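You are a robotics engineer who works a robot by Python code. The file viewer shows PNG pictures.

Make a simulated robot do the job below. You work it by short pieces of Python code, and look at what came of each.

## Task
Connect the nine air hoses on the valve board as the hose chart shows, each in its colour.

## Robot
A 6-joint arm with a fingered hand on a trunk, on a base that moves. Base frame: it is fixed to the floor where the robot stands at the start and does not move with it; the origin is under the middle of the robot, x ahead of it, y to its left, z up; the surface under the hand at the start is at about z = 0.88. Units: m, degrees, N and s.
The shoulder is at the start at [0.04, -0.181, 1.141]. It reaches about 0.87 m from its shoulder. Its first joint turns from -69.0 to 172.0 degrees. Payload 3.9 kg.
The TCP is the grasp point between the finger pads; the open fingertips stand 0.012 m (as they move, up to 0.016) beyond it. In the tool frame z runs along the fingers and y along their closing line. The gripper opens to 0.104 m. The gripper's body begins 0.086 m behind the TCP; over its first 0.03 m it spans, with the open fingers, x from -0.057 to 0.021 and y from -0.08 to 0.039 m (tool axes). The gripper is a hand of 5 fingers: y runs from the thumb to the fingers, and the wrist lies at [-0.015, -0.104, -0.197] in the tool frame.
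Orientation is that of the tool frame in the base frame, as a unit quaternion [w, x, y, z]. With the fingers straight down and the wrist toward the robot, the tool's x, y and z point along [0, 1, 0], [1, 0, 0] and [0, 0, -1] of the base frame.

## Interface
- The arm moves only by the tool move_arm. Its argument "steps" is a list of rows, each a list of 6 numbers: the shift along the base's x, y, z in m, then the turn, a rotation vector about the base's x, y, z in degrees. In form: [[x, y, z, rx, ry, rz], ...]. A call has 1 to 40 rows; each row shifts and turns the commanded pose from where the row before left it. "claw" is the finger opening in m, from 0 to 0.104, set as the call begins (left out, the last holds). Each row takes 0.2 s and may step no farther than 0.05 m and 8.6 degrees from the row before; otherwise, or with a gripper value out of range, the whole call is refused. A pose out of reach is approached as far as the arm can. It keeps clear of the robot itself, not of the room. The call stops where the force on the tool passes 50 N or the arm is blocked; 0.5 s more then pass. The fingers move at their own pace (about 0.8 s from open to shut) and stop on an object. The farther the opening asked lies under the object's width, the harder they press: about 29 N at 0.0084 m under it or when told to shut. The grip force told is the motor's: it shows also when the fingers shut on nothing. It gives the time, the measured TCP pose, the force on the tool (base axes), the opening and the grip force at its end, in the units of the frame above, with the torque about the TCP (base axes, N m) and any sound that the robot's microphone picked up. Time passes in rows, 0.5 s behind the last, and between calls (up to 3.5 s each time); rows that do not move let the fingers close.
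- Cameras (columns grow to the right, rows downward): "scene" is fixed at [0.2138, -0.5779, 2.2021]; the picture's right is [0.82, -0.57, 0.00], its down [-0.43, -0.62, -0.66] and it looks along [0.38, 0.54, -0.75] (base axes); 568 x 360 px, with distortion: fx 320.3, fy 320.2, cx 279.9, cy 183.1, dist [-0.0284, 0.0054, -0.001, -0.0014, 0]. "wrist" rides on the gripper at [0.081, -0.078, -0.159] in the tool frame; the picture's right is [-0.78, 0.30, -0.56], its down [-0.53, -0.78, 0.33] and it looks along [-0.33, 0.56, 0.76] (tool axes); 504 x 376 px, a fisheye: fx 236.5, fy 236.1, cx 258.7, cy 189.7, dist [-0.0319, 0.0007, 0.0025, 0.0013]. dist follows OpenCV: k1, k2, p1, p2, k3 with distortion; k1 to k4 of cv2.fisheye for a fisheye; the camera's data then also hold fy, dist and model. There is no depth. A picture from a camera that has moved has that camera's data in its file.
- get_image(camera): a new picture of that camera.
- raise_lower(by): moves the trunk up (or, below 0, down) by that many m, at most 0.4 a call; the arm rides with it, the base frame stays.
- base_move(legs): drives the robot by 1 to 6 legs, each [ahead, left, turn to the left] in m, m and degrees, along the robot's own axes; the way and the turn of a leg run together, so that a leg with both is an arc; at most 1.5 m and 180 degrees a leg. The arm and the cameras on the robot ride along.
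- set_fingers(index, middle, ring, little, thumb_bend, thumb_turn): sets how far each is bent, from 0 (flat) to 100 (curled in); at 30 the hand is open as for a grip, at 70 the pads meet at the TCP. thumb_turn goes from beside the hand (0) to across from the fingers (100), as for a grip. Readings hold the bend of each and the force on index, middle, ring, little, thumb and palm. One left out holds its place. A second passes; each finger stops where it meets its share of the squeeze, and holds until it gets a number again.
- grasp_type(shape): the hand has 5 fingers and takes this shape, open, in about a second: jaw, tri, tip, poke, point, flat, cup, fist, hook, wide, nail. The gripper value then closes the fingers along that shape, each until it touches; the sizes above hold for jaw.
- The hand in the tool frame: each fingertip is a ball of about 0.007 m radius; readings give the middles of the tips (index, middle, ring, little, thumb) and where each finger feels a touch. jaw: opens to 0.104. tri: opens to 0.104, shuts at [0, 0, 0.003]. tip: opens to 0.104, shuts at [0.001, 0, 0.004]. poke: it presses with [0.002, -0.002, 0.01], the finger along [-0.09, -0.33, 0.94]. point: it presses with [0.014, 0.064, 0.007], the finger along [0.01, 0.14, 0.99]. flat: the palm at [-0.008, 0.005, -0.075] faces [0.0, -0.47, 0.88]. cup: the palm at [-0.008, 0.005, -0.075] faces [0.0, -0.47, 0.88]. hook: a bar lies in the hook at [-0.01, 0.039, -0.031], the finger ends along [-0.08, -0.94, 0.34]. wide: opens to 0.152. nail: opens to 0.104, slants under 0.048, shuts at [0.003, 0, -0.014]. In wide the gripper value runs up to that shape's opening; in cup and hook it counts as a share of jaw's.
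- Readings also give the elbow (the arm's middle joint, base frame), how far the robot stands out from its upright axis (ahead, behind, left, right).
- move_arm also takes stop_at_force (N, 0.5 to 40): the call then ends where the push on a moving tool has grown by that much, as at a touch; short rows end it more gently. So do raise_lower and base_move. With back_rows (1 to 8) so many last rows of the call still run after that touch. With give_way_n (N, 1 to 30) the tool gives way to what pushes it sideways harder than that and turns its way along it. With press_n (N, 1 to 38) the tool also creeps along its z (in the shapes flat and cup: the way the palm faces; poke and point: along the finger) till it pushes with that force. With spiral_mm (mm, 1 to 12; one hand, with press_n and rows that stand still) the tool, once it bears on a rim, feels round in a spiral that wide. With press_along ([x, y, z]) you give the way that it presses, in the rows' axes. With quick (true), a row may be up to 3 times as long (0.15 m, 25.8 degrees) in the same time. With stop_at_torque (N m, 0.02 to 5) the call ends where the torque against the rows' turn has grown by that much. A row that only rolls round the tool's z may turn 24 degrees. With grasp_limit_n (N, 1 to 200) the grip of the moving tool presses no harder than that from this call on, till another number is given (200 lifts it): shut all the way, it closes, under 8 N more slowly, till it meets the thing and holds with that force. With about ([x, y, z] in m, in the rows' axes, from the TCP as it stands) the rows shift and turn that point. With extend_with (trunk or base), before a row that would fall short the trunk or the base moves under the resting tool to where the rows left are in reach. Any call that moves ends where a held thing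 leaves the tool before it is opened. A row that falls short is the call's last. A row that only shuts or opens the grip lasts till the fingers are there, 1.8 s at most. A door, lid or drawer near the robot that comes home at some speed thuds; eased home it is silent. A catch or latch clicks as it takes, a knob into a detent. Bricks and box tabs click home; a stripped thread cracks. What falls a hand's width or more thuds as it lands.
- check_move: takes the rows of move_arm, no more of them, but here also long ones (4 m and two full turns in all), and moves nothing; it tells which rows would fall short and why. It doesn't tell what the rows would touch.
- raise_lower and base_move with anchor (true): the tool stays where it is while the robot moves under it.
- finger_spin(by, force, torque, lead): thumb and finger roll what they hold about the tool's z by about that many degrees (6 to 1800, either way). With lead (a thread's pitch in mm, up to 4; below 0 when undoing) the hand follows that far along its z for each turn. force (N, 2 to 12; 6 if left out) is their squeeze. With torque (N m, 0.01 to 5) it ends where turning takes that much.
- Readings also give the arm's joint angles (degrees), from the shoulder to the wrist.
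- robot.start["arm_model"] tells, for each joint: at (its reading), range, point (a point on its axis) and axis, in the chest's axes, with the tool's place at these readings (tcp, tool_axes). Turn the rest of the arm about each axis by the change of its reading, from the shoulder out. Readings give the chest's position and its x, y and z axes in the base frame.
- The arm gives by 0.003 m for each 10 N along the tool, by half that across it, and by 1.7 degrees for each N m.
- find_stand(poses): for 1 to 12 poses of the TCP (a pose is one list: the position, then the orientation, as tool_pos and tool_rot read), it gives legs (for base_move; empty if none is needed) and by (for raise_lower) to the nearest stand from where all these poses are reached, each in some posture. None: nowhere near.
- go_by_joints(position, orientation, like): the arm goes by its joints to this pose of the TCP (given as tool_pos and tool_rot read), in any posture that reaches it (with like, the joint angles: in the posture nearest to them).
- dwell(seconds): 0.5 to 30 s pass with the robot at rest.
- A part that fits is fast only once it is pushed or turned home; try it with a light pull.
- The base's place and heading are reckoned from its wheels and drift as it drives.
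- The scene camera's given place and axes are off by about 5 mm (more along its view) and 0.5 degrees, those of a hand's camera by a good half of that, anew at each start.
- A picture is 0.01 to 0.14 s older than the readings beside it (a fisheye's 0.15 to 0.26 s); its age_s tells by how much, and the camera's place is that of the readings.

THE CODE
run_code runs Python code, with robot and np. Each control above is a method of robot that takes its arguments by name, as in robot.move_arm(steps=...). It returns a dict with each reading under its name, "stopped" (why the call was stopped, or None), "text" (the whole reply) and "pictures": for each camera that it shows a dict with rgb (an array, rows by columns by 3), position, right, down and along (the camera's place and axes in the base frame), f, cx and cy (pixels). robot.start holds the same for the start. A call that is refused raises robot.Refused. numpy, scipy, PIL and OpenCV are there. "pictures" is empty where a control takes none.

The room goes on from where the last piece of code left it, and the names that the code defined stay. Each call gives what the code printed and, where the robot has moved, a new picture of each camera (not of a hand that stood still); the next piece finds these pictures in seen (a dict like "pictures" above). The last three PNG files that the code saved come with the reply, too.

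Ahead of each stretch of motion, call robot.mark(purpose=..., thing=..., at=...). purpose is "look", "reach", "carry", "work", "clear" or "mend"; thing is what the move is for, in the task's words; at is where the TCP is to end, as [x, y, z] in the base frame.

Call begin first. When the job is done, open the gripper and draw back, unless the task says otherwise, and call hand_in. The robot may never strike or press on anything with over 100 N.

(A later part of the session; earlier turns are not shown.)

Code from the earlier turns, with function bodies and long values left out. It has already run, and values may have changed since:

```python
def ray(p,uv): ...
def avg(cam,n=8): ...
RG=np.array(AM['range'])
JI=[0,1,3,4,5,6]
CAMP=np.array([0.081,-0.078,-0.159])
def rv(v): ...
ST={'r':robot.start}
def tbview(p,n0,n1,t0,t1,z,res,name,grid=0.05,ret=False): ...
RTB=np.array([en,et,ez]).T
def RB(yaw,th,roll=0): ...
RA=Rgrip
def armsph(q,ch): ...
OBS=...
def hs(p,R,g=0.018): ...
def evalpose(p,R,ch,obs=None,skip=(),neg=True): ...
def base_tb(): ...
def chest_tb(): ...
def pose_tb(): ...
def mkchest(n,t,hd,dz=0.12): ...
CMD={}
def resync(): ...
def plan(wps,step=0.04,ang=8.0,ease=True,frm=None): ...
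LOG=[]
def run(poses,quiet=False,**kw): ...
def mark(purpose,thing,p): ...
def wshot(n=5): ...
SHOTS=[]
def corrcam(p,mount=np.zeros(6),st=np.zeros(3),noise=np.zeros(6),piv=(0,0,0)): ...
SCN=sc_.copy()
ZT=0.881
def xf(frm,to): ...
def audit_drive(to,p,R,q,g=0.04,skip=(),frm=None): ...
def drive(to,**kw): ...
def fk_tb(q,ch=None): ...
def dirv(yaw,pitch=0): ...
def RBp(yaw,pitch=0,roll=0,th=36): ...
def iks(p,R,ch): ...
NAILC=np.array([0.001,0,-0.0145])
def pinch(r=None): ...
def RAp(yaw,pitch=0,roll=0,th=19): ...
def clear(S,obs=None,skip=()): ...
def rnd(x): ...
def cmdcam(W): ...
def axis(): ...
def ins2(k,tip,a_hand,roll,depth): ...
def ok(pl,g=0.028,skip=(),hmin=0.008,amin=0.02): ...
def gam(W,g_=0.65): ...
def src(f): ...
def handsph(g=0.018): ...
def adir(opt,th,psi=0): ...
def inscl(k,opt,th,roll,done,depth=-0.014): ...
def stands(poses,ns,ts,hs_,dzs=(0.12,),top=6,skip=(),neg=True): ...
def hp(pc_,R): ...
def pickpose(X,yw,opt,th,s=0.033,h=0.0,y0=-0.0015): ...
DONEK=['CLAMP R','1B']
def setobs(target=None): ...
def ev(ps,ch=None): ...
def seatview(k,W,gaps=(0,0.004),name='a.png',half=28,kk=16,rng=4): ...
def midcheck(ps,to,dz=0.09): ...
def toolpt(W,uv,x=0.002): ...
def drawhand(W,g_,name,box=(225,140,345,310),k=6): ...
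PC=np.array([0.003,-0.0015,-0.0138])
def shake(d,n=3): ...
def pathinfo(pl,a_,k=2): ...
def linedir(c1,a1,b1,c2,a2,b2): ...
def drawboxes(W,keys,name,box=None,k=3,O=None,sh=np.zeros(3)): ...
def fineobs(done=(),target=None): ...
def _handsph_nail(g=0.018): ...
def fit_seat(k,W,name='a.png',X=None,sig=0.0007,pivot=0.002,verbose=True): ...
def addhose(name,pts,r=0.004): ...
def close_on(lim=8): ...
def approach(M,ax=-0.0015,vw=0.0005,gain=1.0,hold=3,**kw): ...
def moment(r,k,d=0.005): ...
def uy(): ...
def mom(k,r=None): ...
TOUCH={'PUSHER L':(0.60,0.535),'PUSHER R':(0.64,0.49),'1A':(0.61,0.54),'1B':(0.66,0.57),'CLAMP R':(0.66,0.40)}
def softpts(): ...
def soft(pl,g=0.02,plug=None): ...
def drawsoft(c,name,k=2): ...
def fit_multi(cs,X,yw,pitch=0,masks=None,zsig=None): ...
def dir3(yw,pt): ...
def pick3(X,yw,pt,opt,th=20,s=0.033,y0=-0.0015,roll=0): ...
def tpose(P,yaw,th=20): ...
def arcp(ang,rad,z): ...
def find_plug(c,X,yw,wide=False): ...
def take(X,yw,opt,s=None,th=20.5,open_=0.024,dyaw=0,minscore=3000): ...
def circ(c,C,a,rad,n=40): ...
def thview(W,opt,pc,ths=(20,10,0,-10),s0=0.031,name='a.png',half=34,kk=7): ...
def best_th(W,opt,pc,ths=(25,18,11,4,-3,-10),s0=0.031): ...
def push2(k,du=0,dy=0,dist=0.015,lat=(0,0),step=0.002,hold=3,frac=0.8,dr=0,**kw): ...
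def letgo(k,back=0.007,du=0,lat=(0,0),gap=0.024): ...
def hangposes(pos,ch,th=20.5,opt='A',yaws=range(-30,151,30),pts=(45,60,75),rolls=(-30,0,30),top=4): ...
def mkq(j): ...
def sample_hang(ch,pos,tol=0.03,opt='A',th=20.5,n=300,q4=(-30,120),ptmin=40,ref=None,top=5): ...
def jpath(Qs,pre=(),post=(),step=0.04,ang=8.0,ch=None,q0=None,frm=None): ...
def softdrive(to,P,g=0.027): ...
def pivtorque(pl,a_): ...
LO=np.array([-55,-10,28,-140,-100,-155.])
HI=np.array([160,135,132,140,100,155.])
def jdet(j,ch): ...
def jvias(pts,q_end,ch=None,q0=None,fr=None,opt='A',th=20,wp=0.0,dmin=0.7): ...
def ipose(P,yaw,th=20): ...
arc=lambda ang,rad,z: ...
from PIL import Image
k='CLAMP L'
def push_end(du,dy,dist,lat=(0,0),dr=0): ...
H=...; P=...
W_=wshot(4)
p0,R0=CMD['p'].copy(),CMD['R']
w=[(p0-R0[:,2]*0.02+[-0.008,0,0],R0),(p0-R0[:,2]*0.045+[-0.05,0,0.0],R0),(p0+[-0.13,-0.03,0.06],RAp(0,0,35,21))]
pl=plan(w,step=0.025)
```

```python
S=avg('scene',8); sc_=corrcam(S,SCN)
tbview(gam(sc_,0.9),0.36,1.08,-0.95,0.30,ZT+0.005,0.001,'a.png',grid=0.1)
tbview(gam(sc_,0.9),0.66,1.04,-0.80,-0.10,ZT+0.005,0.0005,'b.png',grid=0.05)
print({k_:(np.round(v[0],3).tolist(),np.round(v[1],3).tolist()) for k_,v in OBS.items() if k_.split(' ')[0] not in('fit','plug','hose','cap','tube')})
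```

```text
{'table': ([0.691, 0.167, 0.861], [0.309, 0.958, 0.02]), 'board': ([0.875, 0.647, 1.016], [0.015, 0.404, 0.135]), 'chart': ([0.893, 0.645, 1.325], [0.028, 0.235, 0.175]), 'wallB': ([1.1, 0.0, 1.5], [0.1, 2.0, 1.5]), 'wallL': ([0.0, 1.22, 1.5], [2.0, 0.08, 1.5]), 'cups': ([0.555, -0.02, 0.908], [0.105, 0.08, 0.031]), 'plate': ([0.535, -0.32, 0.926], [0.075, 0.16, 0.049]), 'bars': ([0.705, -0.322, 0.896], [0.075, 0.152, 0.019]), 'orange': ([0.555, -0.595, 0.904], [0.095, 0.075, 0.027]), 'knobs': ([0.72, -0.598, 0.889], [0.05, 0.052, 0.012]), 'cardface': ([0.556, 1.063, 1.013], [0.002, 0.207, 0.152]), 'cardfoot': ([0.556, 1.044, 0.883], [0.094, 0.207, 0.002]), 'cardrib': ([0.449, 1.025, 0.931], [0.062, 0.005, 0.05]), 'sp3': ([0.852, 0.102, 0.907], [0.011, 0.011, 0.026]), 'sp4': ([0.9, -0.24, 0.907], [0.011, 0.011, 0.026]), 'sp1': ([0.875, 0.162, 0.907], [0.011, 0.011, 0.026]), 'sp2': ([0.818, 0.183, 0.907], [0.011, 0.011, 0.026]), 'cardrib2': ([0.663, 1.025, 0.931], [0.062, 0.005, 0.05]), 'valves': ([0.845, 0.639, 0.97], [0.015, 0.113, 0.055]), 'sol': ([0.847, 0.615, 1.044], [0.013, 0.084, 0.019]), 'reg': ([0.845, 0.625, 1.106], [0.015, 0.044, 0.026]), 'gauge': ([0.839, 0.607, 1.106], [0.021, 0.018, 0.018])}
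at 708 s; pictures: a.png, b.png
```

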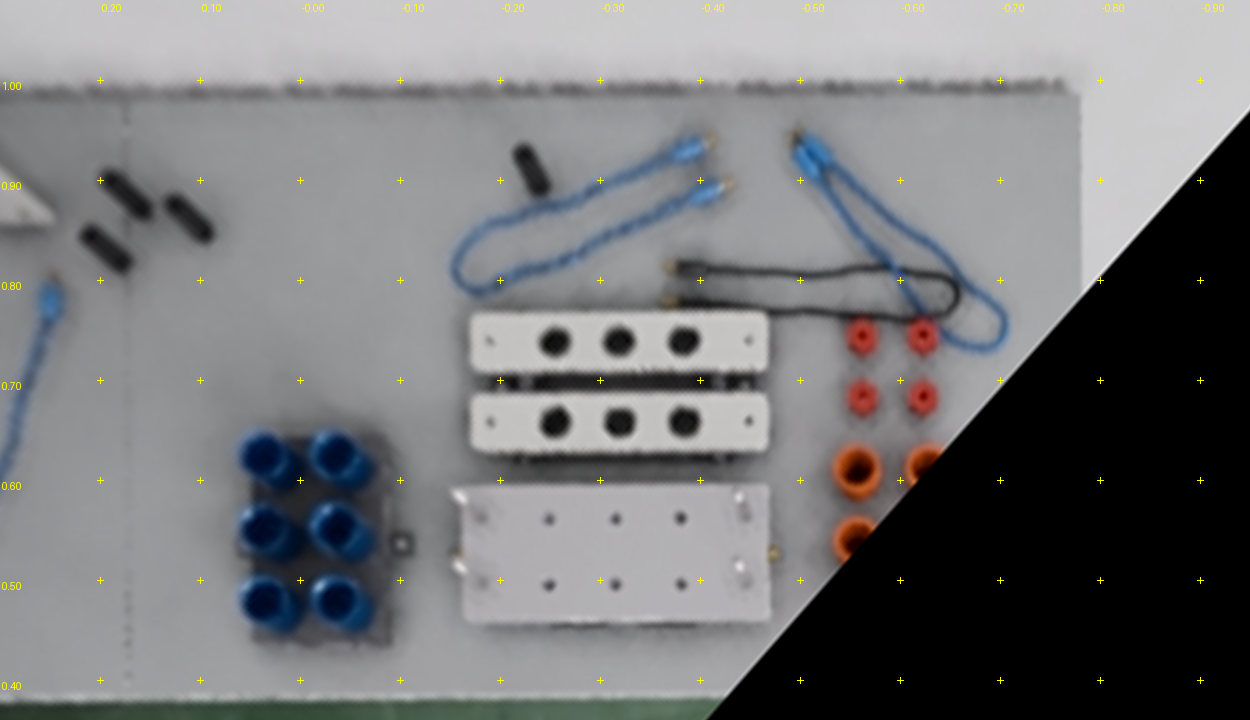

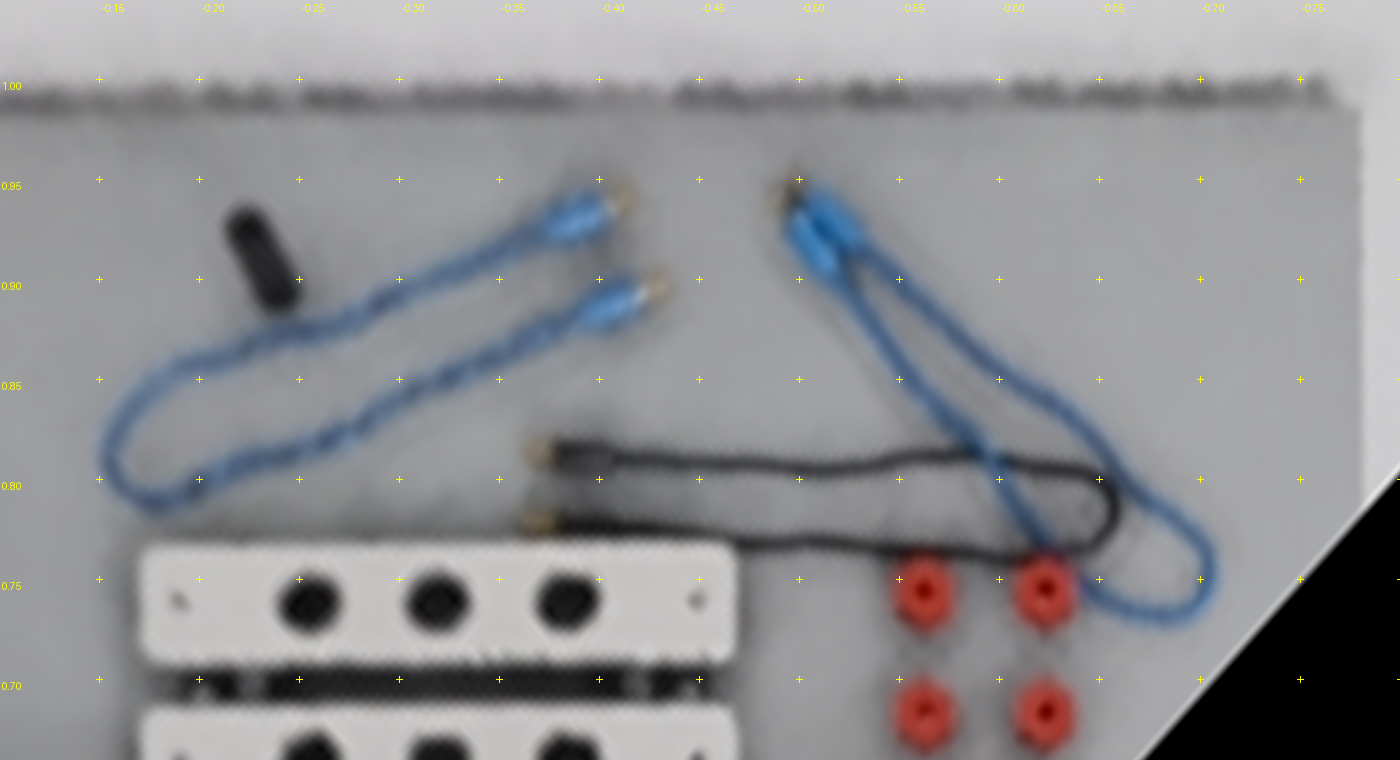

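```python
print(handsph(0.024).round(3).tolist())
XK=np.array([0.812,-0.392,ZT+0.007])
for ro_ in (0,10,20,-10):
    R=RA(88,21,ro_); p=XK-dirv(88)*0.004-R@NAILC; H=hs(p,R,0.024)
    print(ro_,rnd(clear(H,skip=('table',))),rnd(clear(H)))
```

```text
[[0.002, 0.019, -0.014, 0.007], [0.002, 0.034, -0.019, 0.008], [0.005, 0.042, -0.042, 0.01], [0.008, 0.027, -0.08, 0.014], [0.002, -0.02, -0.016, 0.008], [0.002, -0.041, -0.022, 0.009], [0.0, -0.043, -0.06, 0.016], [0.0, -0.04, -0.09, 0.022], [-0.011, 0.03, -0.032, 0.009], [-0.028, 0.023, -0.04, 0.009], [-0.045, 0.022, -0.052, 0.009], [-0.01, 0.004, -0.033, 0.008], [-0.026, 0.004, -0.039, 0.008], [-0.042, 0.005, -0.046, 0.008], [-0.042, 0.018, -0.088, 0.016], [-0.017, 0.02, -0.085, 0.02], [-0.035, -0.02, -0.105, 0.023], [0.0, -0.02, -0.105, 0.023], [-0.015, -0.06, -0.14, 0.04], [-0.015, -0.104, -0.197, 0.052], [0.083, -0.082, -0.168, 0.022]]
0 (-0.018, 'bars', 5) (-0.018, 'bars', 5)
10 (-0.016, 'bars', 5) (-0.016, 'bars', 5)
20 (-0.013, 'bars', 5) (-0.013, 'bars', 5)
-10 (-0.019, 'bars', 5) (-0.019, 'bars', 5)
at 708 s; pictures: none, as the robot has not moved
```

```python
from scipy.spatial.transform import Rotation as Rot
def Rof(r):
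    w_,x_,y_,z_=r['tool_rot']; return RTB.T@Rot.from_quat([x_,y_,z_,w_]).as_matrix()
for r in LOG:
    if r.get('heard'): print(r['time_s'],r['heard'],(np.array(r['tool_pos'])@RTB).round(3),'x',Rof(r)[:,0].round(2),'z',Rof(r)[:,2].round(2))
print(len(SHOTS))
for i,s_ in enumerate(SHOTS):
    r=s_['r']
    if r['finger_gap']<0.012 and i%3==0: print(i,r['time_s'],s_['cmd'][0].round(2),'x',s_['cmd'][1][:,0].round(1),r['finger_gap'])
```

```text
144.9 snap [0.804 0.365 0.924] x [ 0.94 -0.07  0.33] z [ 0.34  0.15 -0.93]
259.6 snap [0.802 0.688 0.928] x [0.93 0.03 0.36] z [ 0.35  0.07 -0.93]
299.9 snap [0.819 0.364 1.037] x [-0.85 -0.22 -0.48] z [ 0.51 -0.18 -0.84]
344.9 thud [0.621 0.227 1.425] x [-0.  0. -1.] z [ 0.47 -0.88 -0.  ]
352.1 thud [0.623 0.222 1.425] x [-0.  0. -1.] z [ 0.47 -0.88 -0.  ]
388.3 snap [0.813 0.466 1.036] x [-0.89 -0.2  -0.41] z [ 0.45 -0.48 -0.75]
436.3 snap [0.812 0.693 0.976] x [ 0.87 -0.46  0.19] z [ 0.41  0.44 -0.8 ]
465.1 snap [0.806 0.653 0.928] x [ 0.88 -0.48  0.02] z [ 0.41  0.71 -0.57]
583.4 snap [0.805 0.929 1.036] x [ 0.81 -0.58  0.08] z [ 0.44  0.52 -0.73]
656.6 snap [0.805 0.607 0.927] x [ 0.9  -0.44  0.09] z [ 0.38  0.64 -0.67]
705.1 snap [0.805 0.477 0.929] x [ 0.89 -0.45  0.11] z [ 0.42  0.67 -0.61]
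179
15 97.8 [0.42 0.72 0.87] x [0.1 0.9 0.3] 0.0092
18 104.0 [0.42 0.72 0.91] x [0.1 0.9 0.3] 0.0069
21 127.9 [0.76 0.37 0.93] x [ 1.  -0.2  0.2] 0.006
24 132.4 [0.79 0.37 0.91] x [ 1.  -0.1  0.3] 0.0069
27 134.9 [0.79 0.36 0.91] x [ 1.  -0.1  0.3] 0.0053
30 140.2 [0.79 0.36 0.92] x [ 1.  -0.1  0.3] 0.0054
33 144.9 [0.81 0.37 0.92] x [ 0.9 -0.1  0.3] 0.0053
36 148.8 [0.8  0.37 0.92] x [ 0.9 -0.1  0.3] 0.0049
42 171.8 [0.71 0.82 1.19] x [0.3 0.9 0.4] 0.0001
45 181.0 [0.55 0.98 1.13] x [ 0.9 -0.2  0.4] 0.0001
51 206.0 [0.57 0.66 0.9 ] x [ 0.1  0.7 -0.7] 0.0101
54 229.4 [0.77 0.69 0.93] x [-0.8 -0.2 -0.6] 0.0054
60 250.4 [0.78 0.69 0.93] x [ 0.9 -0.   0.3] 0.0061
63 256.1 [0.78 0.69 0.93] x [1.  0.  0.3] 0.0049
66 260.5 [0.8  0.69 0.93] x [0.9 0.  0.4] 0.0042
69 265.5 [0.81 0.69 0.93] x [0.9 0.  0.4] 0.0041
72 277.2 [0.72 0.53 0.91] x [ 0.4  0.9 -0.3] 0.0095
75 290.2 [0.78 0.36 1.04] x [-0.9 -0.1 -0.3] 0.0072
78 298.6 [0.82 0.37 1.04] x [-0.8 -0.2 -0.5] 0.0071
87 322.3 [0.46 0.14 0.9 ] x [ 0.8  0.5 -0.3] 0.0072
90 328.8 [0.66 0.26 1.32] x [-0.   0.1 -1. ] 0.0071
93 371.5 [0.77 0.47 1.03] x [-0.9 -0.  -0.4] 0.0064
96 382.5 [0.8  0.46 1.03] x [-0.9 -0.1 -0.4] 0.0069
99 388.3 [0.82 0.47 1.04] x [-0.9 -0.2 -0.4] 0.006
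102 405.5 [0.7  0.56 0.88] x [0.9 0.3 0.3] 0.0
108 429.0 [0.79 0.69 0.97] x [ 0.9 -0.2  0.3] 0.0058
111 434.1 [0.81 0.69 0.98] x [ 0.9 -0.4  0.3] 0.0055
117 452.3 [0.69 0.25 0.91] x [ 1.  -0.1  0.2] 0.0074
120 464.0 [0.81 0.65 0.93] x [ 0.9 -0.5  0. ] 0.0062
126 489.5 [0.66 0.26 0.88] x [0.9 0.2 0.4] 0.0102
132 517.3 [0.65 0.73 0.88] x [0.1 0.9 0.3] 0.0013
138 540.2 [0.77 0.93 1.04] x [ 0.9 -0.2  0.2] 0.0078
141 555.2 [0.79 0.93 1.03] x [ 1.  -0.2  0.2] 0.0043
144 574.5 [0.79 0.92 1.04] x [ 0.9 -0.3  0.2] 0.0033
147 579.7 [0.79 0.93 1.04] x [ 0.8 -0.5  0.1] 0.0032
153 606.6 [0.43 0.24 0.9 ] x [-0.9 -0.2  0.4] 0.0048
156 621.5 [0.41 0.48 1.46] x [0.1 0.2 1. ] 0.007
159 650.3 [0.78 0.61 0.93] x [ 0.9 -0.3  0.1] 0.0066
165 670.7 [0.51 0.61 0.88] x [0.7 0.6 0.3] 0.0001
174 691.7 [0.47 0.66 0.92] x [0.8 0.3 0.5] 0.0068
177 702.8 [0.79 0.48 0.93] x [ 0.9 -0.3  0.2] 0.0051
at 708 s; pictures: none, as the robot has not moved
```

```python
ims=[Image.fromarray(np.clip(SHOTS[i]['rgb'],0,255).astype(np.uint8)) for i in (75,78,90,96)]
J=Image.new('RGB',(1008,752))
for i,I in enumerate(ims): J.paste(I,((i%2)*504,(i//2)*376))
J.save('a.png')
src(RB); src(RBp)
D=list(DONEK)
for kk,done in (('GATE R',D),('STOP R',D+['GATE R','2A','STOP L','4B']),('STOP L',D+['GATE R','2A'])):
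  for opt in 'AB':
    for th in (14,21,28):
        rs=range(-60,61,15) 
        print(kk,opt,th,[int(1000*inscl(kk,opt,th,ro,done,depth=-0.016)[0]) for ro in rs])
for kk,done in (('2A',D),('2A',D+['4B']),('4B',D),('4B',D+['2A']),('4B',D+['2A','3A']),('3A',D+['2A','4B']),('4A',D+['2A','4B','3A'])):
    for th in (14,21):
        print(kk,done[len(D):],th,[int(1000*inscl(kk,'A',th,ro,done,depth=-0.016)[0]) for ro in (0,15,30,38,45,52,60,75)])
```

```text
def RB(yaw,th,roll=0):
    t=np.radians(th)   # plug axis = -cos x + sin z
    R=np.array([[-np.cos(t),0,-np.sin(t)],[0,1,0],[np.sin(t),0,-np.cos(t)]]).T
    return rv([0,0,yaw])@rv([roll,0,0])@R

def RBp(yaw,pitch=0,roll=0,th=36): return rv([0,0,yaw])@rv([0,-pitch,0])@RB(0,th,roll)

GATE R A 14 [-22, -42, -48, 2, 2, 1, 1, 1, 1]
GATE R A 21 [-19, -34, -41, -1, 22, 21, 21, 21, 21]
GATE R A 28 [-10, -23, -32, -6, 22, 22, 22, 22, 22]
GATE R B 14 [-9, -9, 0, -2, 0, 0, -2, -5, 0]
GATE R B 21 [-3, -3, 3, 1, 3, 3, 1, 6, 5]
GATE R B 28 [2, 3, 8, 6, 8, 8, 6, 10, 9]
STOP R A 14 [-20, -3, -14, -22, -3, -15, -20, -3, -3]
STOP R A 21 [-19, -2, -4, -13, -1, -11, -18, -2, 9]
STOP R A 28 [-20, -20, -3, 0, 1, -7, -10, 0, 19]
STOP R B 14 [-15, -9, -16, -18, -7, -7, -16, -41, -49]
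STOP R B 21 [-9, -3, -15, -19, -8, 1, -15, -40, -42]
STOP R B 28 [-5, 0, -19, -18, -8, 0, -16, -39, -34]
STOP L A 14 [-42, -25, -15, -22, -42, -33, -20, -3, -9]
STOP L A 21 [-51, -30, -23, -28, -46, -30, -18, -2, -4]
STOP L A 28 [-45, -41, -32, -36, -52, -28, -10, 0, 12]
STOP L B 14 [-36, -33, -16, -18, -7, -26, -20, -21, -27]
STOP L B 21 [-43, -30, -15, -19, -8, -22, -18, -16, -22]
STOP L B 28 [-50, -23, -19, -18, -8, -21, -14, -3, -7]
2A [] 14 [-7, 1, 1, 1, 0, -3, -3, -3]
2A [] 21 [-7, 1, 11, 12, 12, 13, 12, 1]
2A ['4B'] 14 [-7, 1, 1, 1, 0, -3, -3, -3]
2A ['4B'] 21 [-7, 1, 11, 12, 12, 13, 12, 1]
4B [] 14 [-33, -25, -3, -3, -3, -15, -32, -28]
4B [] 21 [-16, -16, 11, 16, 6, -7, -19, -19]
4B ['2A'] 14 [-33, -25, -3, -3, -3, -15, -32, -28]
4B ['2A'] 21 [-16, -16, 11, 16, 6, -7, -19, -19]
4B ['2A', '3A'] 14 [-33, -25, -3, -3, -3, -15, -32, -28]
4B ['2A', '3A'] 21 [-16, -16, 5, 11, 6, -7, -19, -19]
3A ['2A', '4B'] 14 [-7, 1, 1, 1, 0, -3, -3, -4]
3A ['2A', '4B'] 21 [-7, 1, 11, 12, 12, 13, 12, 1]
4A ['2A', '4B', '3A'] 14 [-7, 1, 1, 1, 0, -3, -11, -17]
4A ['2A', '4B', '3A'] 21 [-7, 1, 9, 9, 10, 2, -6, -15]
at 708 s; pictures: a.png
```

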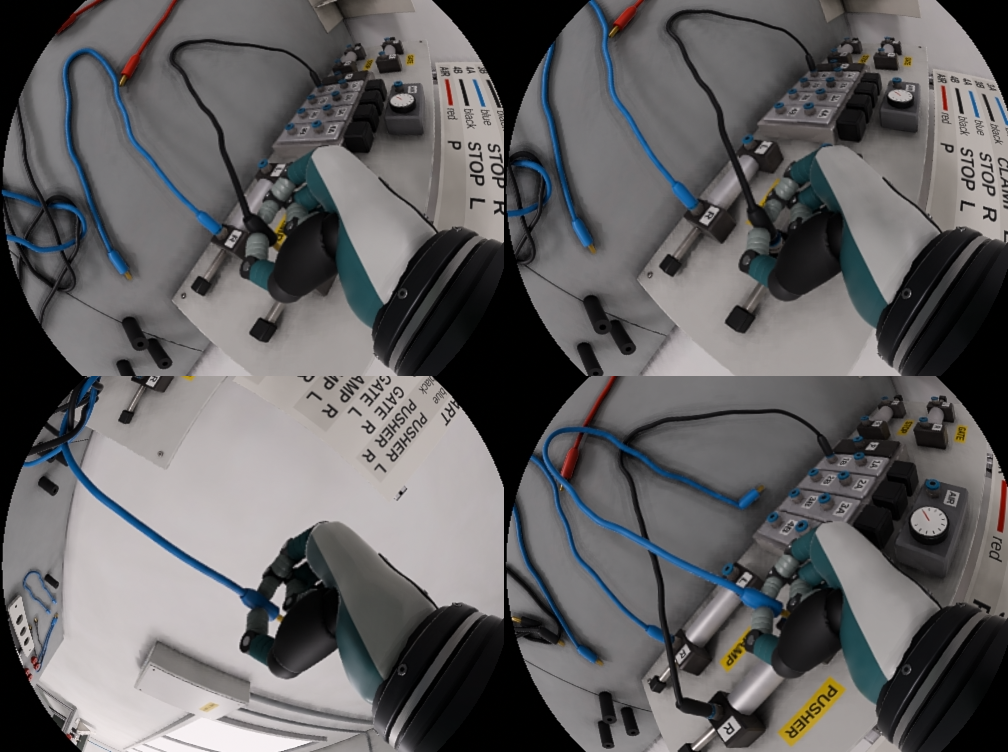

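```python
I=Image.fromarray(np.clip(S['rgb'],0,255).astype(np.uint8)).crop((380,80,568,280)).resize((940,1000),Image.LANCZOS); I.save('a.png')
def hit(c,uv,ax,val):
    C0=c['position']@RTB; d=ray(c,np.array(uv,float))[0]@RTB; return C0+d*(val-C0[ax])/d[ax]
for nm,uv in dict(TLb=(451.3,98.8),TRb=(567,152)).items(): print(nm,hit(sc_,uv,0,1.01).round(3))
zt_=hit(sc_,(451.3,98.8),0,1.01)[2]
P=hit(sc_,(433.5,113.8),2,zt_); print('TLf',P.round(3))
for nm,uv in dict(TRf=(548.3,174.6),BRf=(472.3,255.8),BLf=(396,202)).items(): print(nm,hit(sc_,uv,0,P[0]).round(3))
```

```text
Traceback (most recent call last):
  File "code348", line 5, in <module>
    for nm,uv in dict(TLb=(451.3,98.8),TRb=(567,152)).items(): print(nm,hit(sc_,uv,0,1.01).round(3))
                                                                        ~~~^^^^^^^^^^^^^^^
  File "code348", line 4, in hit
    C0=c['position']@RTB; d=ray(c,np.array(uv,float))[0]@RTB; return C0+d*(val-C0[ax])/d[ax]
                            ~~~^^^^^^^^^^^^^^^^^^^^^^
  File "code2", line 17, in ray
    return d@Rof(p)
             ~~~^^^
  File "code346", line 4, in Rof
    w_,x_,y_,z_=r['tool_rot']; return RTB.T@Rot.from_quat([x_,y_,z_,w_]).as_matrix()
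                ~^^^^^^^^^^^^
KeyError: 'tool_rot'
at 708 s; pictures: a.png
```

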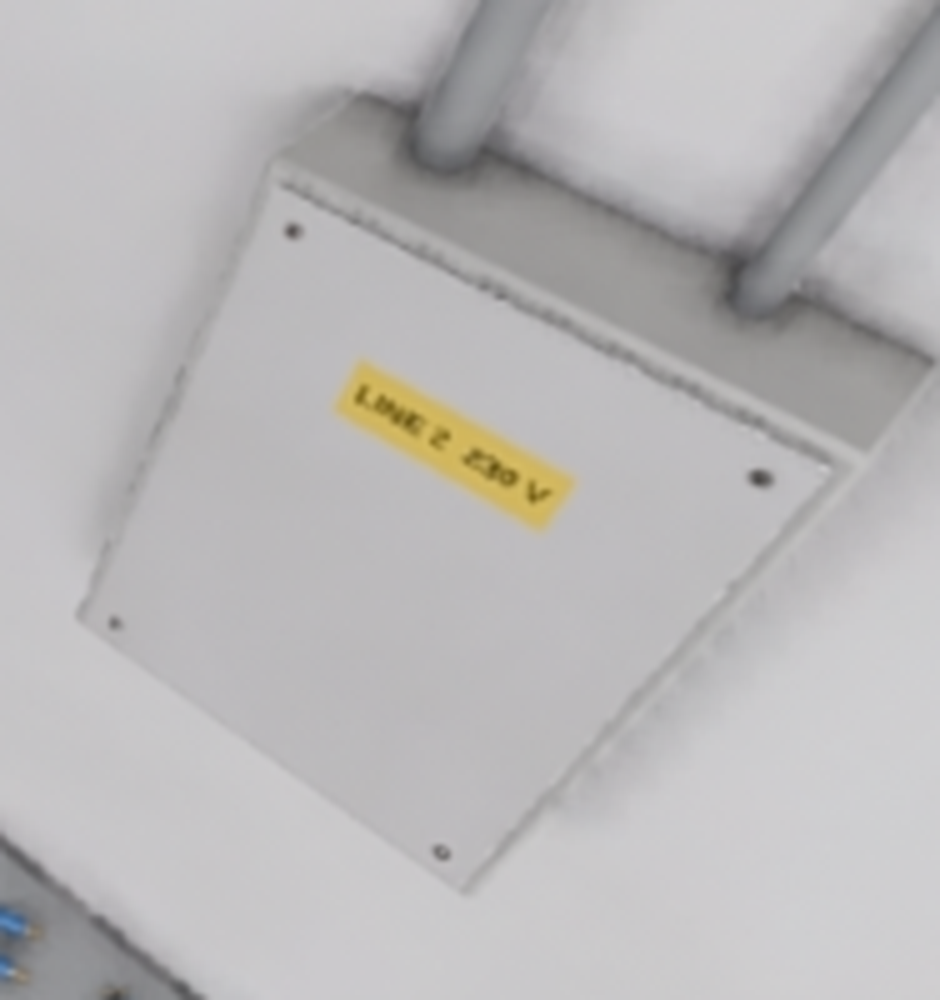

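```python
import linecache, types, dis
L=linecache.getlines('code2'); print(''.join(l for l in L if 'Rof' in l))
def gnames(code):
    s={i.argval for i in dis.get_instructions(code) if i.opname=='LOAD_GLOBAL'}
    for c0 in code.co_consts:
        if isinstance(c0,types.CodeType): s|=gnames(c0)
    return s
use={}
for nm_,f_ in list(globals().items()):
    if isinstance(f_,types.FunctionType) and f_.__code__.co_filename.startswith('code'):
        for g_ in gnames(f_.__code__):
            if g_ in globals() and not callable(globals()[g_]) and not isinstance(globals()[g_],types.ModuleType): use.setdefault(g_,[]).append(nm_)
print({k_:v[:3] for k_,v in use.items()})
```

```text
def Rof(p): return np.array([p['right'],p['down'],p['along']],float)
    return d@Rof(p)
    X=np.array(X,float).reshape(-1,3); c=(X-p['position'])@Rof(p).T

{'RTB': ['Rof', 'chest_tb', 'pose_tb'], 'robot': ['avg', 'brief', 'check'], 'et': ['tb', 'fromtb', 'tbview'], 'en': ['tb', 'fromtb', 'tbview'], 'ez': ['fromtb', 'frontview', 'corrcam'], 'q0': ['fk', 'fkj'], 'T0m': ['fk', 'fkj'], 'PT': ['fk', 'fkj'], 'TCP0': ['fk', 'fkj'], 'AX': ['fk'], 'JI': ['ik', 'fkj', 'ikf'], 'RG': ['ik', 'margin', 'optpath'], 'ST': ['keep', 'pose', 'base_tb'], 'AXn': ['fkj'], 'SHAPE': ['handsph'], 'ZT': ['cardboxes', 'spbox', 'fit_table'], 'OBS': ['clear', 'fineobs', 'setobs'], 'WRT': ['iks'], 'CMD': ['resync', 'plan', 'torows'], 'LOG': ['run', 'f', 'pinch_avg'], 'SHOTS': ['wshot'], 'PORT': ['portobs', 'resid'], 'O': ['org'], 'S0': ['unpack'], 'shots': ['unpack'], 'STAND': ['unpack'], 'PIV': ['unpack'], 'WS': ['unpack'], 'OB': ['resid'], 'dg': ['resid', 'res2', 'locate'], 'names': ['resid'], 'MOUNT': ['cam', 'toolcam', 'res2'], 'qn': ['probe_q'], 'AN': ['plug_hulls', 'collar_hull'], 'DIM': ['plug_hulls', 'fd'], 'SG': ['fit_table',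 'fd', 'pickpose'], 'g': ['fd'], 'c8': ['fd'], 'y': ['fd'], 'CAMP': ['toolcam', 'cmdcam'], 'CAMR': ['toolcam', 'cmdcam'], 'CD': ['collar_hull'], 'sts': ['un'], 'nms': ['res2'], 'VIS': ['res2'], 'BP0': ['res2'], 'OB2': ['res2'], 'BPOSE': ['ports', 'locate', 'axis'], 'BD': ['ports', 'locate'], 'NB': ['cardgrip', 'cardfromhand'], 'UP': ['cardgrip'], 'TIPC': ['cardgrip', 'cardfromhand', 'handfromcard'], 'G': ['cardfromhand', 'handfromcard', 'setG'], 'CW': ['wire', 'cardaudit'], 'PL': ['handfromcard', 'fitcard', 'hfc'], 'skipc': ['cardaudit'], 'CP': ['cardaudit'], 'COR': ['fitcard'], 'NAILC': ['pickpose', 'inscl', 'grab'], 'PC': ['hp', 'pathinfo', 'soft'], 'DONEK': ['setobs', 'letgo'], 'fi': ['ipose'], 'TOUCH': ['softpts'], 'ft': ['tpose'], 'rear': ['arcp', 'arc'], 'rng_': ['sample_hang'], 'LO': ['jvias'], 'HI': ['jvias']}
at 708 s; pictures: none, as the robot has not moved
```

```python
def Rof(p): return np.array([p['right'],p['down'],p['along']],float)
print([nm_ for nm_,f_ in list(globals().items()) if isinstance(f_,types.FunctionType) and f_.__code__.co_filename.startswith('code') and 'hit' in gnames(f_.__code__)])
PROT=set(use)
for nm,uv in dict(TLb=(451.3,98.0),TRb=(566.5,151.7)).items(): print(nm,hit(sc_,uv,0,1.01).round(3))
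zt_=hit(sc_,(451.3,98.0),0,1.01)[2]
P=hit(sc_,(433.7,112),2,zt_); print('TLf',P.round(3))
for nm,uv in dict(TRf=(546,173),BRf=(472.5,258),BLf=(395,202.5)).items(): print(nm,hit(sc_,uv,0,P[0]-0.005).round(3))
print(RG, LO, HI); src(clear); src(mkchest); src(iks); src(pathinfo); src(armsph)
```

```text
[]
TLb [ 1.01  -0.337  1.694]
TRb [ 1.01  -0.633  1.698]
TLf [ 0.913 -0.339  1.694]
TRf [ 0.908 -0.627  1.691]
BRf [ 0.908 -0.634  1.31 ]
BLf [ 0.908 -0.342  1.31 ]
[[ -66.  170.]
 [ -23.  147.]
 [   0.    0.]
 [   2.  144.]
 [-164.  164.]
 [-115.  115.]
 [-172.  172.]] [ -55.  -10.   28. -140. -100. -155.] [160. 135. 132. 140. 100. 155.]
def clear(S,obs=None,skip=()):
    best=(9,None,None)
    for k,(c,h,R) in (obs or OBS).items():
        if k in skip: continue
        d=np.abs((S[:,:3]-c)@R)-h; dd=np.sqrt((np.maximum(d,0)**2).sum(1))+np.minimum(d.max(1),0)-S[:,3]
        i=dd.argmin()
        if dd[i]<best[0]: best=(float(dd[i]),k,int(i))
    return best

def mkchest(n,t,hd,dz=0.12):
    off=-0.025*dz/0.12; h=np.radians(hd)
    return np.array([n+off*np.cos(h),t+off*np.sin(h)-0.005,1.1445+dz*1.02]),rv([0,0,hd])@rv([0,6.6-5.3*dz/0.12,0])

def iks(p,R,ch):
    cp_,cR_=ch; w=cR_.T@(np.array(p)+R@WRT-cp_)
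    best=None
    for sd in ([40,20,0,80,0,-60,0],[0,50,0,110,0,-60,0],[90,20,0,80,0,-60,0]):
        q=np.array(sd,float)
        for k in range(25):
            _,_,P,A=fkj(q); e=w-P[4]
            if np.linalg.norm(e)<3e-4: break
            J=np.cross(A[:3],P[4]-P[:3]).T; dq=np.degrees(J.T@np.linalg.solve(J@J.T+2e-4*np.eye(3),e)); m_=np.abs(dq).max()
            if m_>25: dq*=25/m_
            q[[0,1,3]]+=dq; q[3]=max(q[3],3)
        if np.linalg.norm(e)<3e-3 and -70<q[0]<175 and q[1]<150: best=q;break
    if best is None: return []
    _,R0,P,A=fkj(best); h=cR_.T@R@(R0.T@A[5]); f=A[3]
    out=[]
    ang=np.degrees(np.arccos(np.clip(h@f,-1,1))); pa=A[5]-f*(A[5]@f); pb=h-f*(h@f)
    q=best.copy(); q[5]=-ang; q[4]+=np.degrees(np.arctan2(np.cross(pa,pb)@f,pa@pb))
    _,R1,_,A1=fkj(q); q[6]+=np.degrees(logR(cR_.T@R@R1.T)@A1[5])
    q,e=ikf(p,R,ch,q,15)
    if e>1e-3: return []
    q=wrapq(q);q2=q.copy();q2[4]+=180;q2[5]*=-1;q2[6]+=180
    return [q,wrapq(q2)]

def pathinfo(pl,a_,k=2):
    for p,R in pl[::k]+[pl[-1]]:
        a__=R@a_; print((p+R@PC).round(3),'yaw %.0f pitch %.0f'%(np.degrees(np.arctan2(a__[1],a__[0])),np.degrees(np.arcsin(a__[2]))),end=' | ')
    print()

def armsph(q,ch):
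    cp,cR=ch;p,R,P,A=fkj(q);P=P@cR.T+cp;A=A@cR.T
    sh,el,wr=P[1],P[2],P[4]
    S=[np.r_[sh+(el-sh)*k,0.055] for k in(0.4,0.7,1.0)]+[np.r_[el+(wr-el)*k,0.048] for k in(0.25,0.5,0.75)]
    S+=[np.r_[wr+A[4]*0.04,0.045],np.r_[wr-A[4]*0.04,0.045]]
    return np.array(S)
at 708 s; pictures: none, as the robot has not moved
```

```python
OBS['cab']=(np.array([0.96,-0.485,1.5]),np.array([0.06,0.155,0.2]),np.eye(3))
XB=np.array([0.886,-0.405,ZT+0.007]); yB=-68
pk=pickpose(XB,yB,'B',24,s=0.031)
print(rnd(clear(hs(*pk,0.024),skip=('table',))))
res=stands([pk,(pk[0]+[-0.03,0,0.12],pk[1])],(0.04,0.08),(-0.6,-0.45,-0.3,-0.15,0.0),(0,20,40),dzs=(0.12,0.17),top=10,skip=('table',))
```

```text
(0.046, 'bars', 6)
(32, [32, 51], (0.08, -0.15, 40, 0.12))
(26, [26, 32], (0.08, -0.3, 40, 0.12))
(11, [11, 52], (0.08, -0.15, 40, 0.17))
(10, [10, 45], (0.08, -0.3, 40, 0.17))
(3, [3, 37], (0.08, -0.45, 40, 0.12))
at 708 s; pictures: none, as the robot has not moved
```

```python
res=stands([pk],(0.08,),(-0.3,-0.2,-0.1),(32,40,50,60),dzs=(0.12,0.15,0.17),top=12,skip=('table',))
SR=(0.08,-0.2,45); ch=mkchest(*SR,0.15); ev([pk],ch)
for pos in ([0.80,-0.36,1.48],[0.72,-0.30,1.5]):
    print(pos); sample_hang(ch,pos,opt='B',th=24,n=60,ref=evalpose(*pk,ch)[0][JI],top=4)
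```

```text
(52, [52], (0.08, -0.3, 60, 0.12))
(45, [45], (0.08, -0.2, 50, 0.12))
(45, [45], (0.08, -0.3, 60, 0.15))
(40, [40], (0.08, -0.3, 60, 0.17))
(39, [39], (0.08, -0.2, 60, 0.17))
(38, [38], (0.08, -0.1, 50, 0.12))
(37, [37], (0.08, -0.2, 50, 0.15))
(35, [35], (0.08, -0.3, 50, 0.15))
(33, [33], (0.08, -0.2, 40, 0.12))
(30, [30], (0.08, -0.2, 50, 0.17))
(30, [30], (0.08, -0.1, 60, 0.17))
(29, [29], (0.08, -0.1, 50, 0.15))
31 ([22, 45, 51, 18, -46, -1], (0.055, 'plate', 4)) (-0.001, 'table', 0)
[0.8, -0.36, 1.48]
   (np.float64(0.43), [32, 71, 108, -11, -69, -12], [0.8, -0.36, 1.48], 55)
   (np.float64(0.45), [33, 79, 110, 8, -73, -17], [0.8, -0.36, 1.48], 55)
   (np.float64(1.92), [60, 86, 81, 103, -78, -106], [0.801, -0.36, 1.481], 53)
   (np.float64(14.03), [86, 70, 31, 123, -101, 151], [0.824, -0.361, 1.48], 42)
[0.72, -0.3, 1.5]
   (np.float64(0.61), [31, 66, 123, -18, -72, -13], [0.72, -0.3, 1.5], 55)
   (np.float64(0.64), [35, 76, 126, 6, -80, -14], [0.72, -0.3, 1.5], 55)
   (np.float64(2.18), [65, 85, 86, 118, -85, -105], [0.721, -0.299, 1.501], 54)
   (np.float64(43.02), [78, 69, 50, 129, -103, 157], [0.765, -0.297, 1.502], 33)
at 708 s; pictures: none, as the robot has not moved
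```

```python
kk='GATE R'; setobs(kk); aB=adir('B',28); tB=NAILC+aB*0.031
for ro_ in (-30,0,20,45):
    print('roll',ro_)
    res=stands([ins2(kk,tB,aB,ro_,0.015),ins2(kk,tB,aB,ro_,-0.05),hp([0.56,0.88,ZT+0.007],RB(0,30))],(0.0,0.07),(0.7,0.78),(25,35,45,55),dzs=(0.15,),top=3,skip=('table',))
setobs()
```

```text
roll -30
(22, [26, 22, 30], (0.0, 0.78, 55, 0.15))
(20, [21, 24, 20], (0.07, 0.78, 55, 0.15))
(18, [26, 18, 24], (0.0, 0.7, 55, 0.15))
roll 0
(24, [46, 51, 24], (0.0, 0.7, 55, 0.15))
(23, [41, 43, 23], (0.0, 0.78, 45, 0.15))
(16, [32, 38, 16], (0.0, 0.7, 45, 0.15))
roll 20
(24, [24, 52, 24], (0.0, 0.7, 55, 0.15))
(23, [28, 57, 23], (0.0, 0.78, 45, 0.15))
(16, [27, 55, 16], (0.0, 0.7, 45, 0.15))
roll 45
(23, [24, 25, 23], (0.0, 0.78, 45, 0.15))
(16, [25, 52, 16], (0.0, 0.7, 45, 0.15))
(7, [12, 7, 30], (0.0, 0.78, 55, 0.15))
at 708 s; pictures: none, as the robot has not moved
```

```python
SR=(0.075,-0.22,52)
Hv=hp([0.77,-0.33,1.05],RB(yB,24))
T_=xf(SR,base_tb())(*Hv); print((T_[0]+T_[1]@PC).round(3)); ev([T_])
pre=[(p0-R0[:,2]*0.02+[-0.008,0,0],R0),(p0-R0[:,2]*0.045+[-0.05,0,0.0],R0)]
pl=jpath([T_],pre=pre)
print(ok(pl,0.029,skip=('plug CLAMP L','hose CLAMP L','fit CLAMP L'),hmin=0.0)); soft(pl,0.029); pathinfo(pl,np.array([0,0,1.]),3)
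audit_drive(SR,*T_,ST['qend'],g=0.029); softdrive(SR,T_)
```

```text
[0.663 0.345 1.05 ]
-99 None (0.046, 'hose PUSHER R', 2)
Traceback (most recent call last):
  File "code354", line 6, in <module>
    pl=jpath([T_],pre=pre)
  File "code297", line 7, in jpath
    c=iks(*x,ch); assert c,'no ik'; c=[y for y in c if margin(y)>-3] or c; Q.append(min(c,key=lambda y:np.abs(y-Q[-1]).sum())); last=x
                         ^
AssertionError: no ik
at 708 s; pictures: none, as the robot has not moved
```

```python
chR=xf(base_tb(),SR)(*chest_tb()); ev([pk,(pk[0]+[0,0,0.06],pk[1])],chR)
for j in ([20,50,85,15,-75,-5],[15,55,95,15,-75,-5],[10,60,100,20,-70,0],[20,60,90,25,-70,10],[5,65,95,20,-60,0]):
    for ch in (chest_tb(),chR):
        p,R=fk_tb(mkq(j),ch)[:2]; print(j,(p+R@PC).round(3),R[:,2].round(2),rnd(clear(hs(p,R,0.029))),round(jdet(j,ch),2),end=' || ')
    print()
```

```text
35 ([8, 53, 55, 23, -42, 11], (0.067, 'plate', 4)) (-0.001, 'table', 0)
47 ([-1, 62, 67, 30, -48, 18], (0.117, 'plate', 4)) (0.059, 'table', 0)
[20, 50, 85, 15, -75, -5] [0.777 0.386 1.056] [ 0.1  -0.57 -0.82] (0.007, 'tube PUSHER', 2) -1.88 || [20, 50, 85, 15, -75, -5] [ 0.858 -0.247  1.056] [ 0.32 -0.48 -0.82] (0.1, 'wallB', 10) -1.88 || 
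[15, 55, 95, 15, -75, -5] [0.769 0.397 1.101] [ 0.22 -0.63 -0.74] (0.039, 'tube PUSHER', 1) -1.38 || [15, 55, 95, 15, -75, -5] [ 0.846 -0.24   1.101] [ 0.45 -0.49 -0.74] (0.12, 'wallB', 10) -1.38 || 
[10, 60, 100, 20, -70, 0] [0.767 0.417 1.11 ] [ 0.31 -0.57 -0.76] (0.043, 'cap PUSHER L', 1) -1.0 || [10, 60, 100, 20, -70, 0] [ 0.836 -0.223  1.11 ] [ 0.51 -0.4  -0.76] (0.132, 'wallB', 10) -1.0 || 
[20, 60, 90, 25, -70, 10] [0.797 0.389 1.137] [ 0.23 -0.4  -0.89] (0.019, 'board', 1) -1.23 || [20, 60, 90, 25, -70, 10] [ 0.875 -0.236  1.137] [ 0.37 -0.27 -0.89] (0.088, 'wallB', 1) -1.23 || 
[5, 65, 95, 20, -60, 0] [0.782 0.378 1.106] [ 0.35 -0.61 -0.71] (0.036, 'cap PUSHER R', 0) -0.8 || [5, 65, 95, 20, -60, 0] [ 0.866 -0.252  1.106] [ 0.57 -0.42 -0.71] (0.105, 'wallB', 1) -0.8 ||
at 708 s; pictures: none, as the robot has not moved
```

```python
for j in ([10,35,105,5,-90,70],[15,40,112,10,-90,70],[5,45,115,15,-85,70],[10,45,118,15,-92,70]):
    for ch in (chest_tb(),chR):
        p,R=fk_tb(mkq(j),ch)[:2]; print(j,(p+R@PC).round(3),R[:,2].round(2),rnd(clear(hs(p,R,0.029))),round(jdet(j,ch),2),end=' || ')
    print()
jT=[15,40,112,10,-90,70]
pl=jpath([jT],pre=pre)
print(ok(pl,0.029,skip=('plug CLAMP L','hose CLAMP L','fit CLAMP L'),hmin=0.0)); soft(pl,0.029); pathinfo(pl,np.array([0,0,1.]),2)
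audit_drive(SR,*pl[-1],ST['qend'],g=0.029); softdrive(SR,pl[-1])
```

```text
[10, 35, 105, 5, -90, 70] [0.699 0.536 0.997] [ 0.11  0.14 -0.98] (0.034, 'hose PUSHER L', 2) -1.94 || [10, 35, 105, 5, -90, 70] [ 0.726 -0.141  0.997] [ 0.04  0.17 -0.98] (0.068, 'cups', 5) -1.94 || 
[15, 40, 112, 10, -90, 70] [0.719 0.559 1.089] [ 0.24  0.22 -0.95] (0.072, 'hose PUSHER L', 9) -1.46 || [15, 40, 112, 10, -90, 70] [ 0.736 -0.112  1.089] [ 0.14  0.3  -0.95] (0.143, 'plate', 5) -1.46 || 
[5, 45, 115, 15, -85, 70] [0.691 0.55  1.045] [ 0.16  0.18 -0.97] (0.059, 'hose PUSHER L', 2) -1.19 || [5, 45, 115, 15, -85, 70] [ 0.714 -0.131  1.045] [ 0.07  0.23 -0.97] (0.091, 'plate', 5) -1.19 || 
[10, 45, 118, 15, -92, 70] [0.691 0.556 1.087] [ 0.19  0.18 -0.97] (0.08, 'hose PUSHER L', 1) -1.06 || [10, 45, 118, 15, -92, 70] [ 0.711 -0.125  1.087] [ 0.1   0.24 -0.97] (0.125, 'plate', 5) -1.06 || 
rows 15 ikerr 0.000 jump 13 margin (25, 14, [15, 40, 112, 10, -90, 70]) arm (0.046, 'hose PUSHER R', 6, 0) hand (0.003, 'hose PUSHER L', 2, 9) end [15, 40, 112, 10, -90, 70]
True
soft {'PUSHER L': (-0.008, 9, 2), 'PUSHER R': (-0.01, 0, 15), 'CLAMP R': (0.019, 1, 2)}
[0.786 0.454 0.949] yaw 59 pitch -36 | [0.731 0.439 0.966] yaw 60 pitch -36 | [0.731 0.468 0.974] yaw 67 pitch -41 | [0.731 0.492 0.986] yaw 72 pitch -46 | [0.731 0.515 1.005] yaw 74 pitch -53 | [0.729 0.535 1.029] yaw 71 pitch -60 | [0.725 0.551 1.062] yaw 59 pitch -67 | [0.719 0.559 1.089] yaw 41 pitch -71 | [0.719 0.559 1.089] yaw 41 pitch -71 | 
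drive [-0.61  -0.728 23.5  ] arm (0.047335911058405795, 'plate', 2, np.float64(1.0)) hand (0.04598400299749629, 'hose PUSHER L', 1, np.float64(0.07)) max n 0.075
soft {}
at 708 s; pictures: scene, wrist
```

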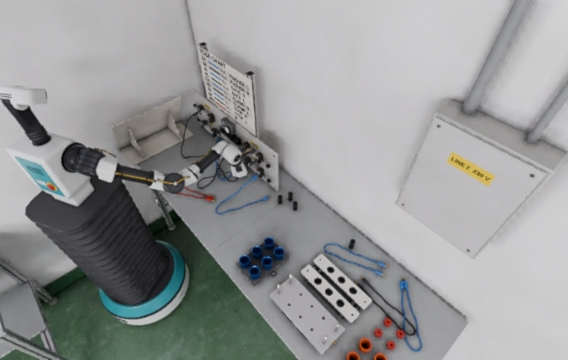

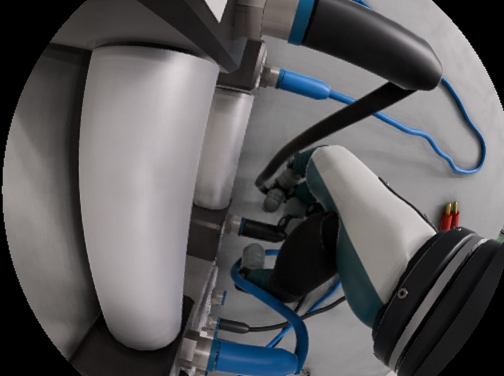

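```python
jT=[8,48,117,16,-90,90]
pl=jpath([[-12,58,112,30,-86,142],jT],pre=pre)
good=ok(pl,0.029,skip=('plug CLAMP L','hose CLAMP L','fit CLAMP L'),hmin=0.008); soft(pl[4:],0.029); pathinfo(pl,np.array([0,0,1.]),2)
audit_drive(SR,*pl[-1],ST['qend'],g=0.029); softdrive(SR,pl[-1])
```

```text
rows 14 ikerr 0.000 jump 13 margin (25, 10, [-2, 51, 117, 17, -90, 112]) arm (0.046, 'hose PUSHER R', 6, 0) hand (0.013, 'hose PUSHER L', 6, 0) end [8, 48, 117, 16, -90, 90]
soft {'PUSHER L': (0.017, 0, 5), 'PUSHER R': (0.009, 0, 0), 'CLAMP R': (0.027, 0, 1)}
[0.786 0.454 0.949] yaw 59 pitch -36 | [0.722 0.437 0.96 ] yaw 59 pitch -39 | [0.684 0.444 0.944] yaw 58 pitch -51 | [0.655 0.461 0.956] yaw 49 pitch -58 | [0.662 0.487 0.992] yaw 45 pitch -60 | [0.679 0.513 1.03 ] yaw 47 pitch -62 | [0.698 0.54  1.078] yaw 48 pitch -65 | [0.702 0.545 1.089] yaw 47 pitch -65 | 
drive [-0.61  -0.728 23.5  ] arm (0.06897238617378784, 'plate', 2, np.float64(1.0)) hand (0.046921083820928244, 'hose PUSHER L', 1, np.float64(0.07)) max n 0.075
soft {}
at 708 s; pictures: scene, wrist
```

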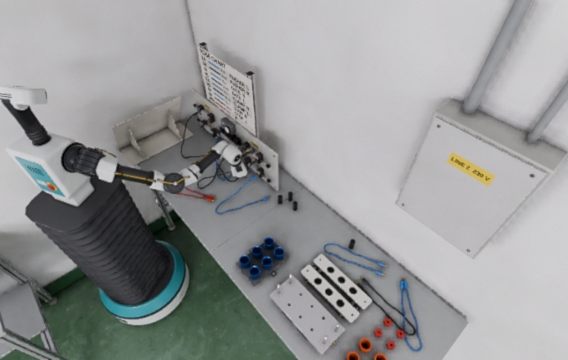

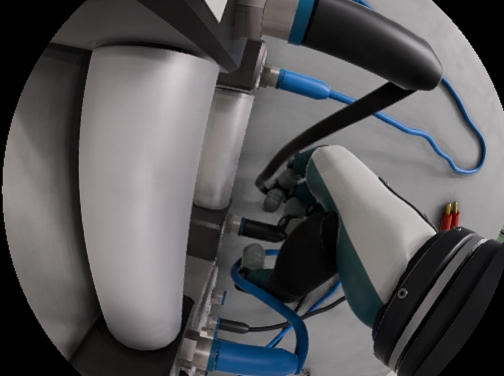

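```python
pl=jpath([[-5,60,114,34,-88,138],jT],pre=pre)
good=ok(pl,0.029,skip=('plug CLAMP L','hose CLAMP L','fit CLAMP L'),hmin=0.008); soft(pl[4:],0.029); pathinfo(pl,np.array([0,0,1.]),2)
if good:
    mark('clear','black hose in CLAMP L',pl[-1][0])
    r=run(pl)
    W_=wshot(4); Image.fromarray(np.clip(W_['rgb'],0,255).astype(np.uint8)).resize((1008,752),Image.LANCZOS).save('b.png')
```

```text
rows 14 ikerr 0.000 jump 13 margin (25, 9, [-1, 55, 116, 21, -90, 121]) arm (0.046, 'hose PUSHER R', 6, 0) hand (0.013, 'hose PUSHER L', 6, 0) end [8, 48, 117, 16, -90, 90]
soft {'PUSHER L': (0.011, 0, 4), 'PUSHER R': (-0.003, 0, 1)}
[0.786 0.454 0.949] yaw 59 pitch -36 | [0.726 0.439 0.965] yaw 59 pitch -38 | [0.701 0.463 0.976] yaw 61 pitch -48 | [0.679 0.489 1.004] yaw 55 pitch -54 | [0.686 0.498 1.036] yaw 45 pitch -56 | [0.693 0.516 1.06 ] yaw 45 pitch -60 | [0.701 0.54  1.083] yaw 47 pitch -64 | [0.702 0.545 1.089] yaw 47 pitch -65 | 
t 711.3 stop: None | tcp [0.7058 0.5446 1.0728] err mm [ 0.4 -1.7 -2. ] [ 0.1  0.  -0.4] | F [-0.1  0.8 -0.9] gap 0.0233 grip 0.0 ff [0.0, 0.0, 0.1, 0.0, 0.1, 0.0]
at 711 s; pictures: scene, wrist, b.png
```

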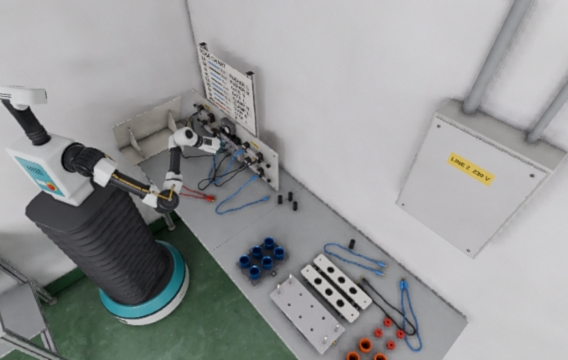

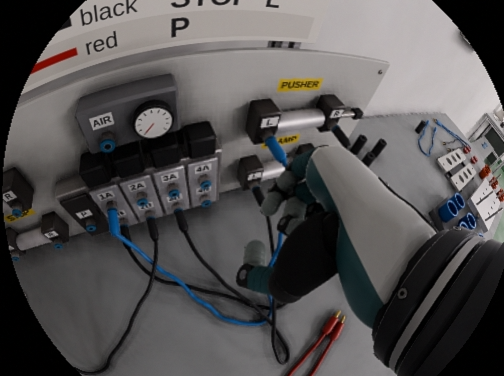

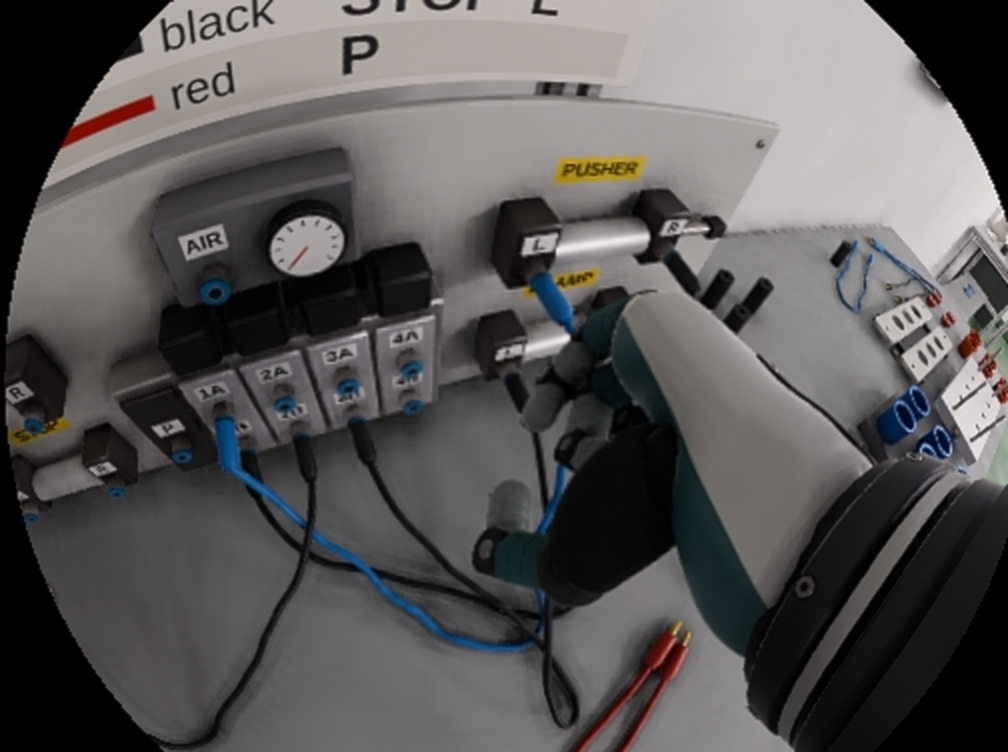

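```python
TOUCH['CLAMP L']=[0.62,0.52,0.895]
mark('reach','blue hose for GATE R and 2A',xf(base_tb(),SR)(CMD['p'],CMD['R'])[0])
r=drive(SR)
W_=wshot(4); c_=cmdcam(W_)
tbview(gam(c_,0.8),0.62,1.02,-0.76,-0.10,ZT+0.005,0.0005,'b.png',grid=0.05)
```

```text
t 719.2 stop: None | tcp [ 0.7239 -0.1044  1.0742] err mm None None | F [-0.3 -0.1  0.7] gap 0.0233 grip 0.0 ff [0.0, 0.0, 0.1, 0.0, 0.1, 0.0]
base [ 0.0656 -0.1935 52.1   ]
at 719 s; pictures: scene, wrist, b.png
```

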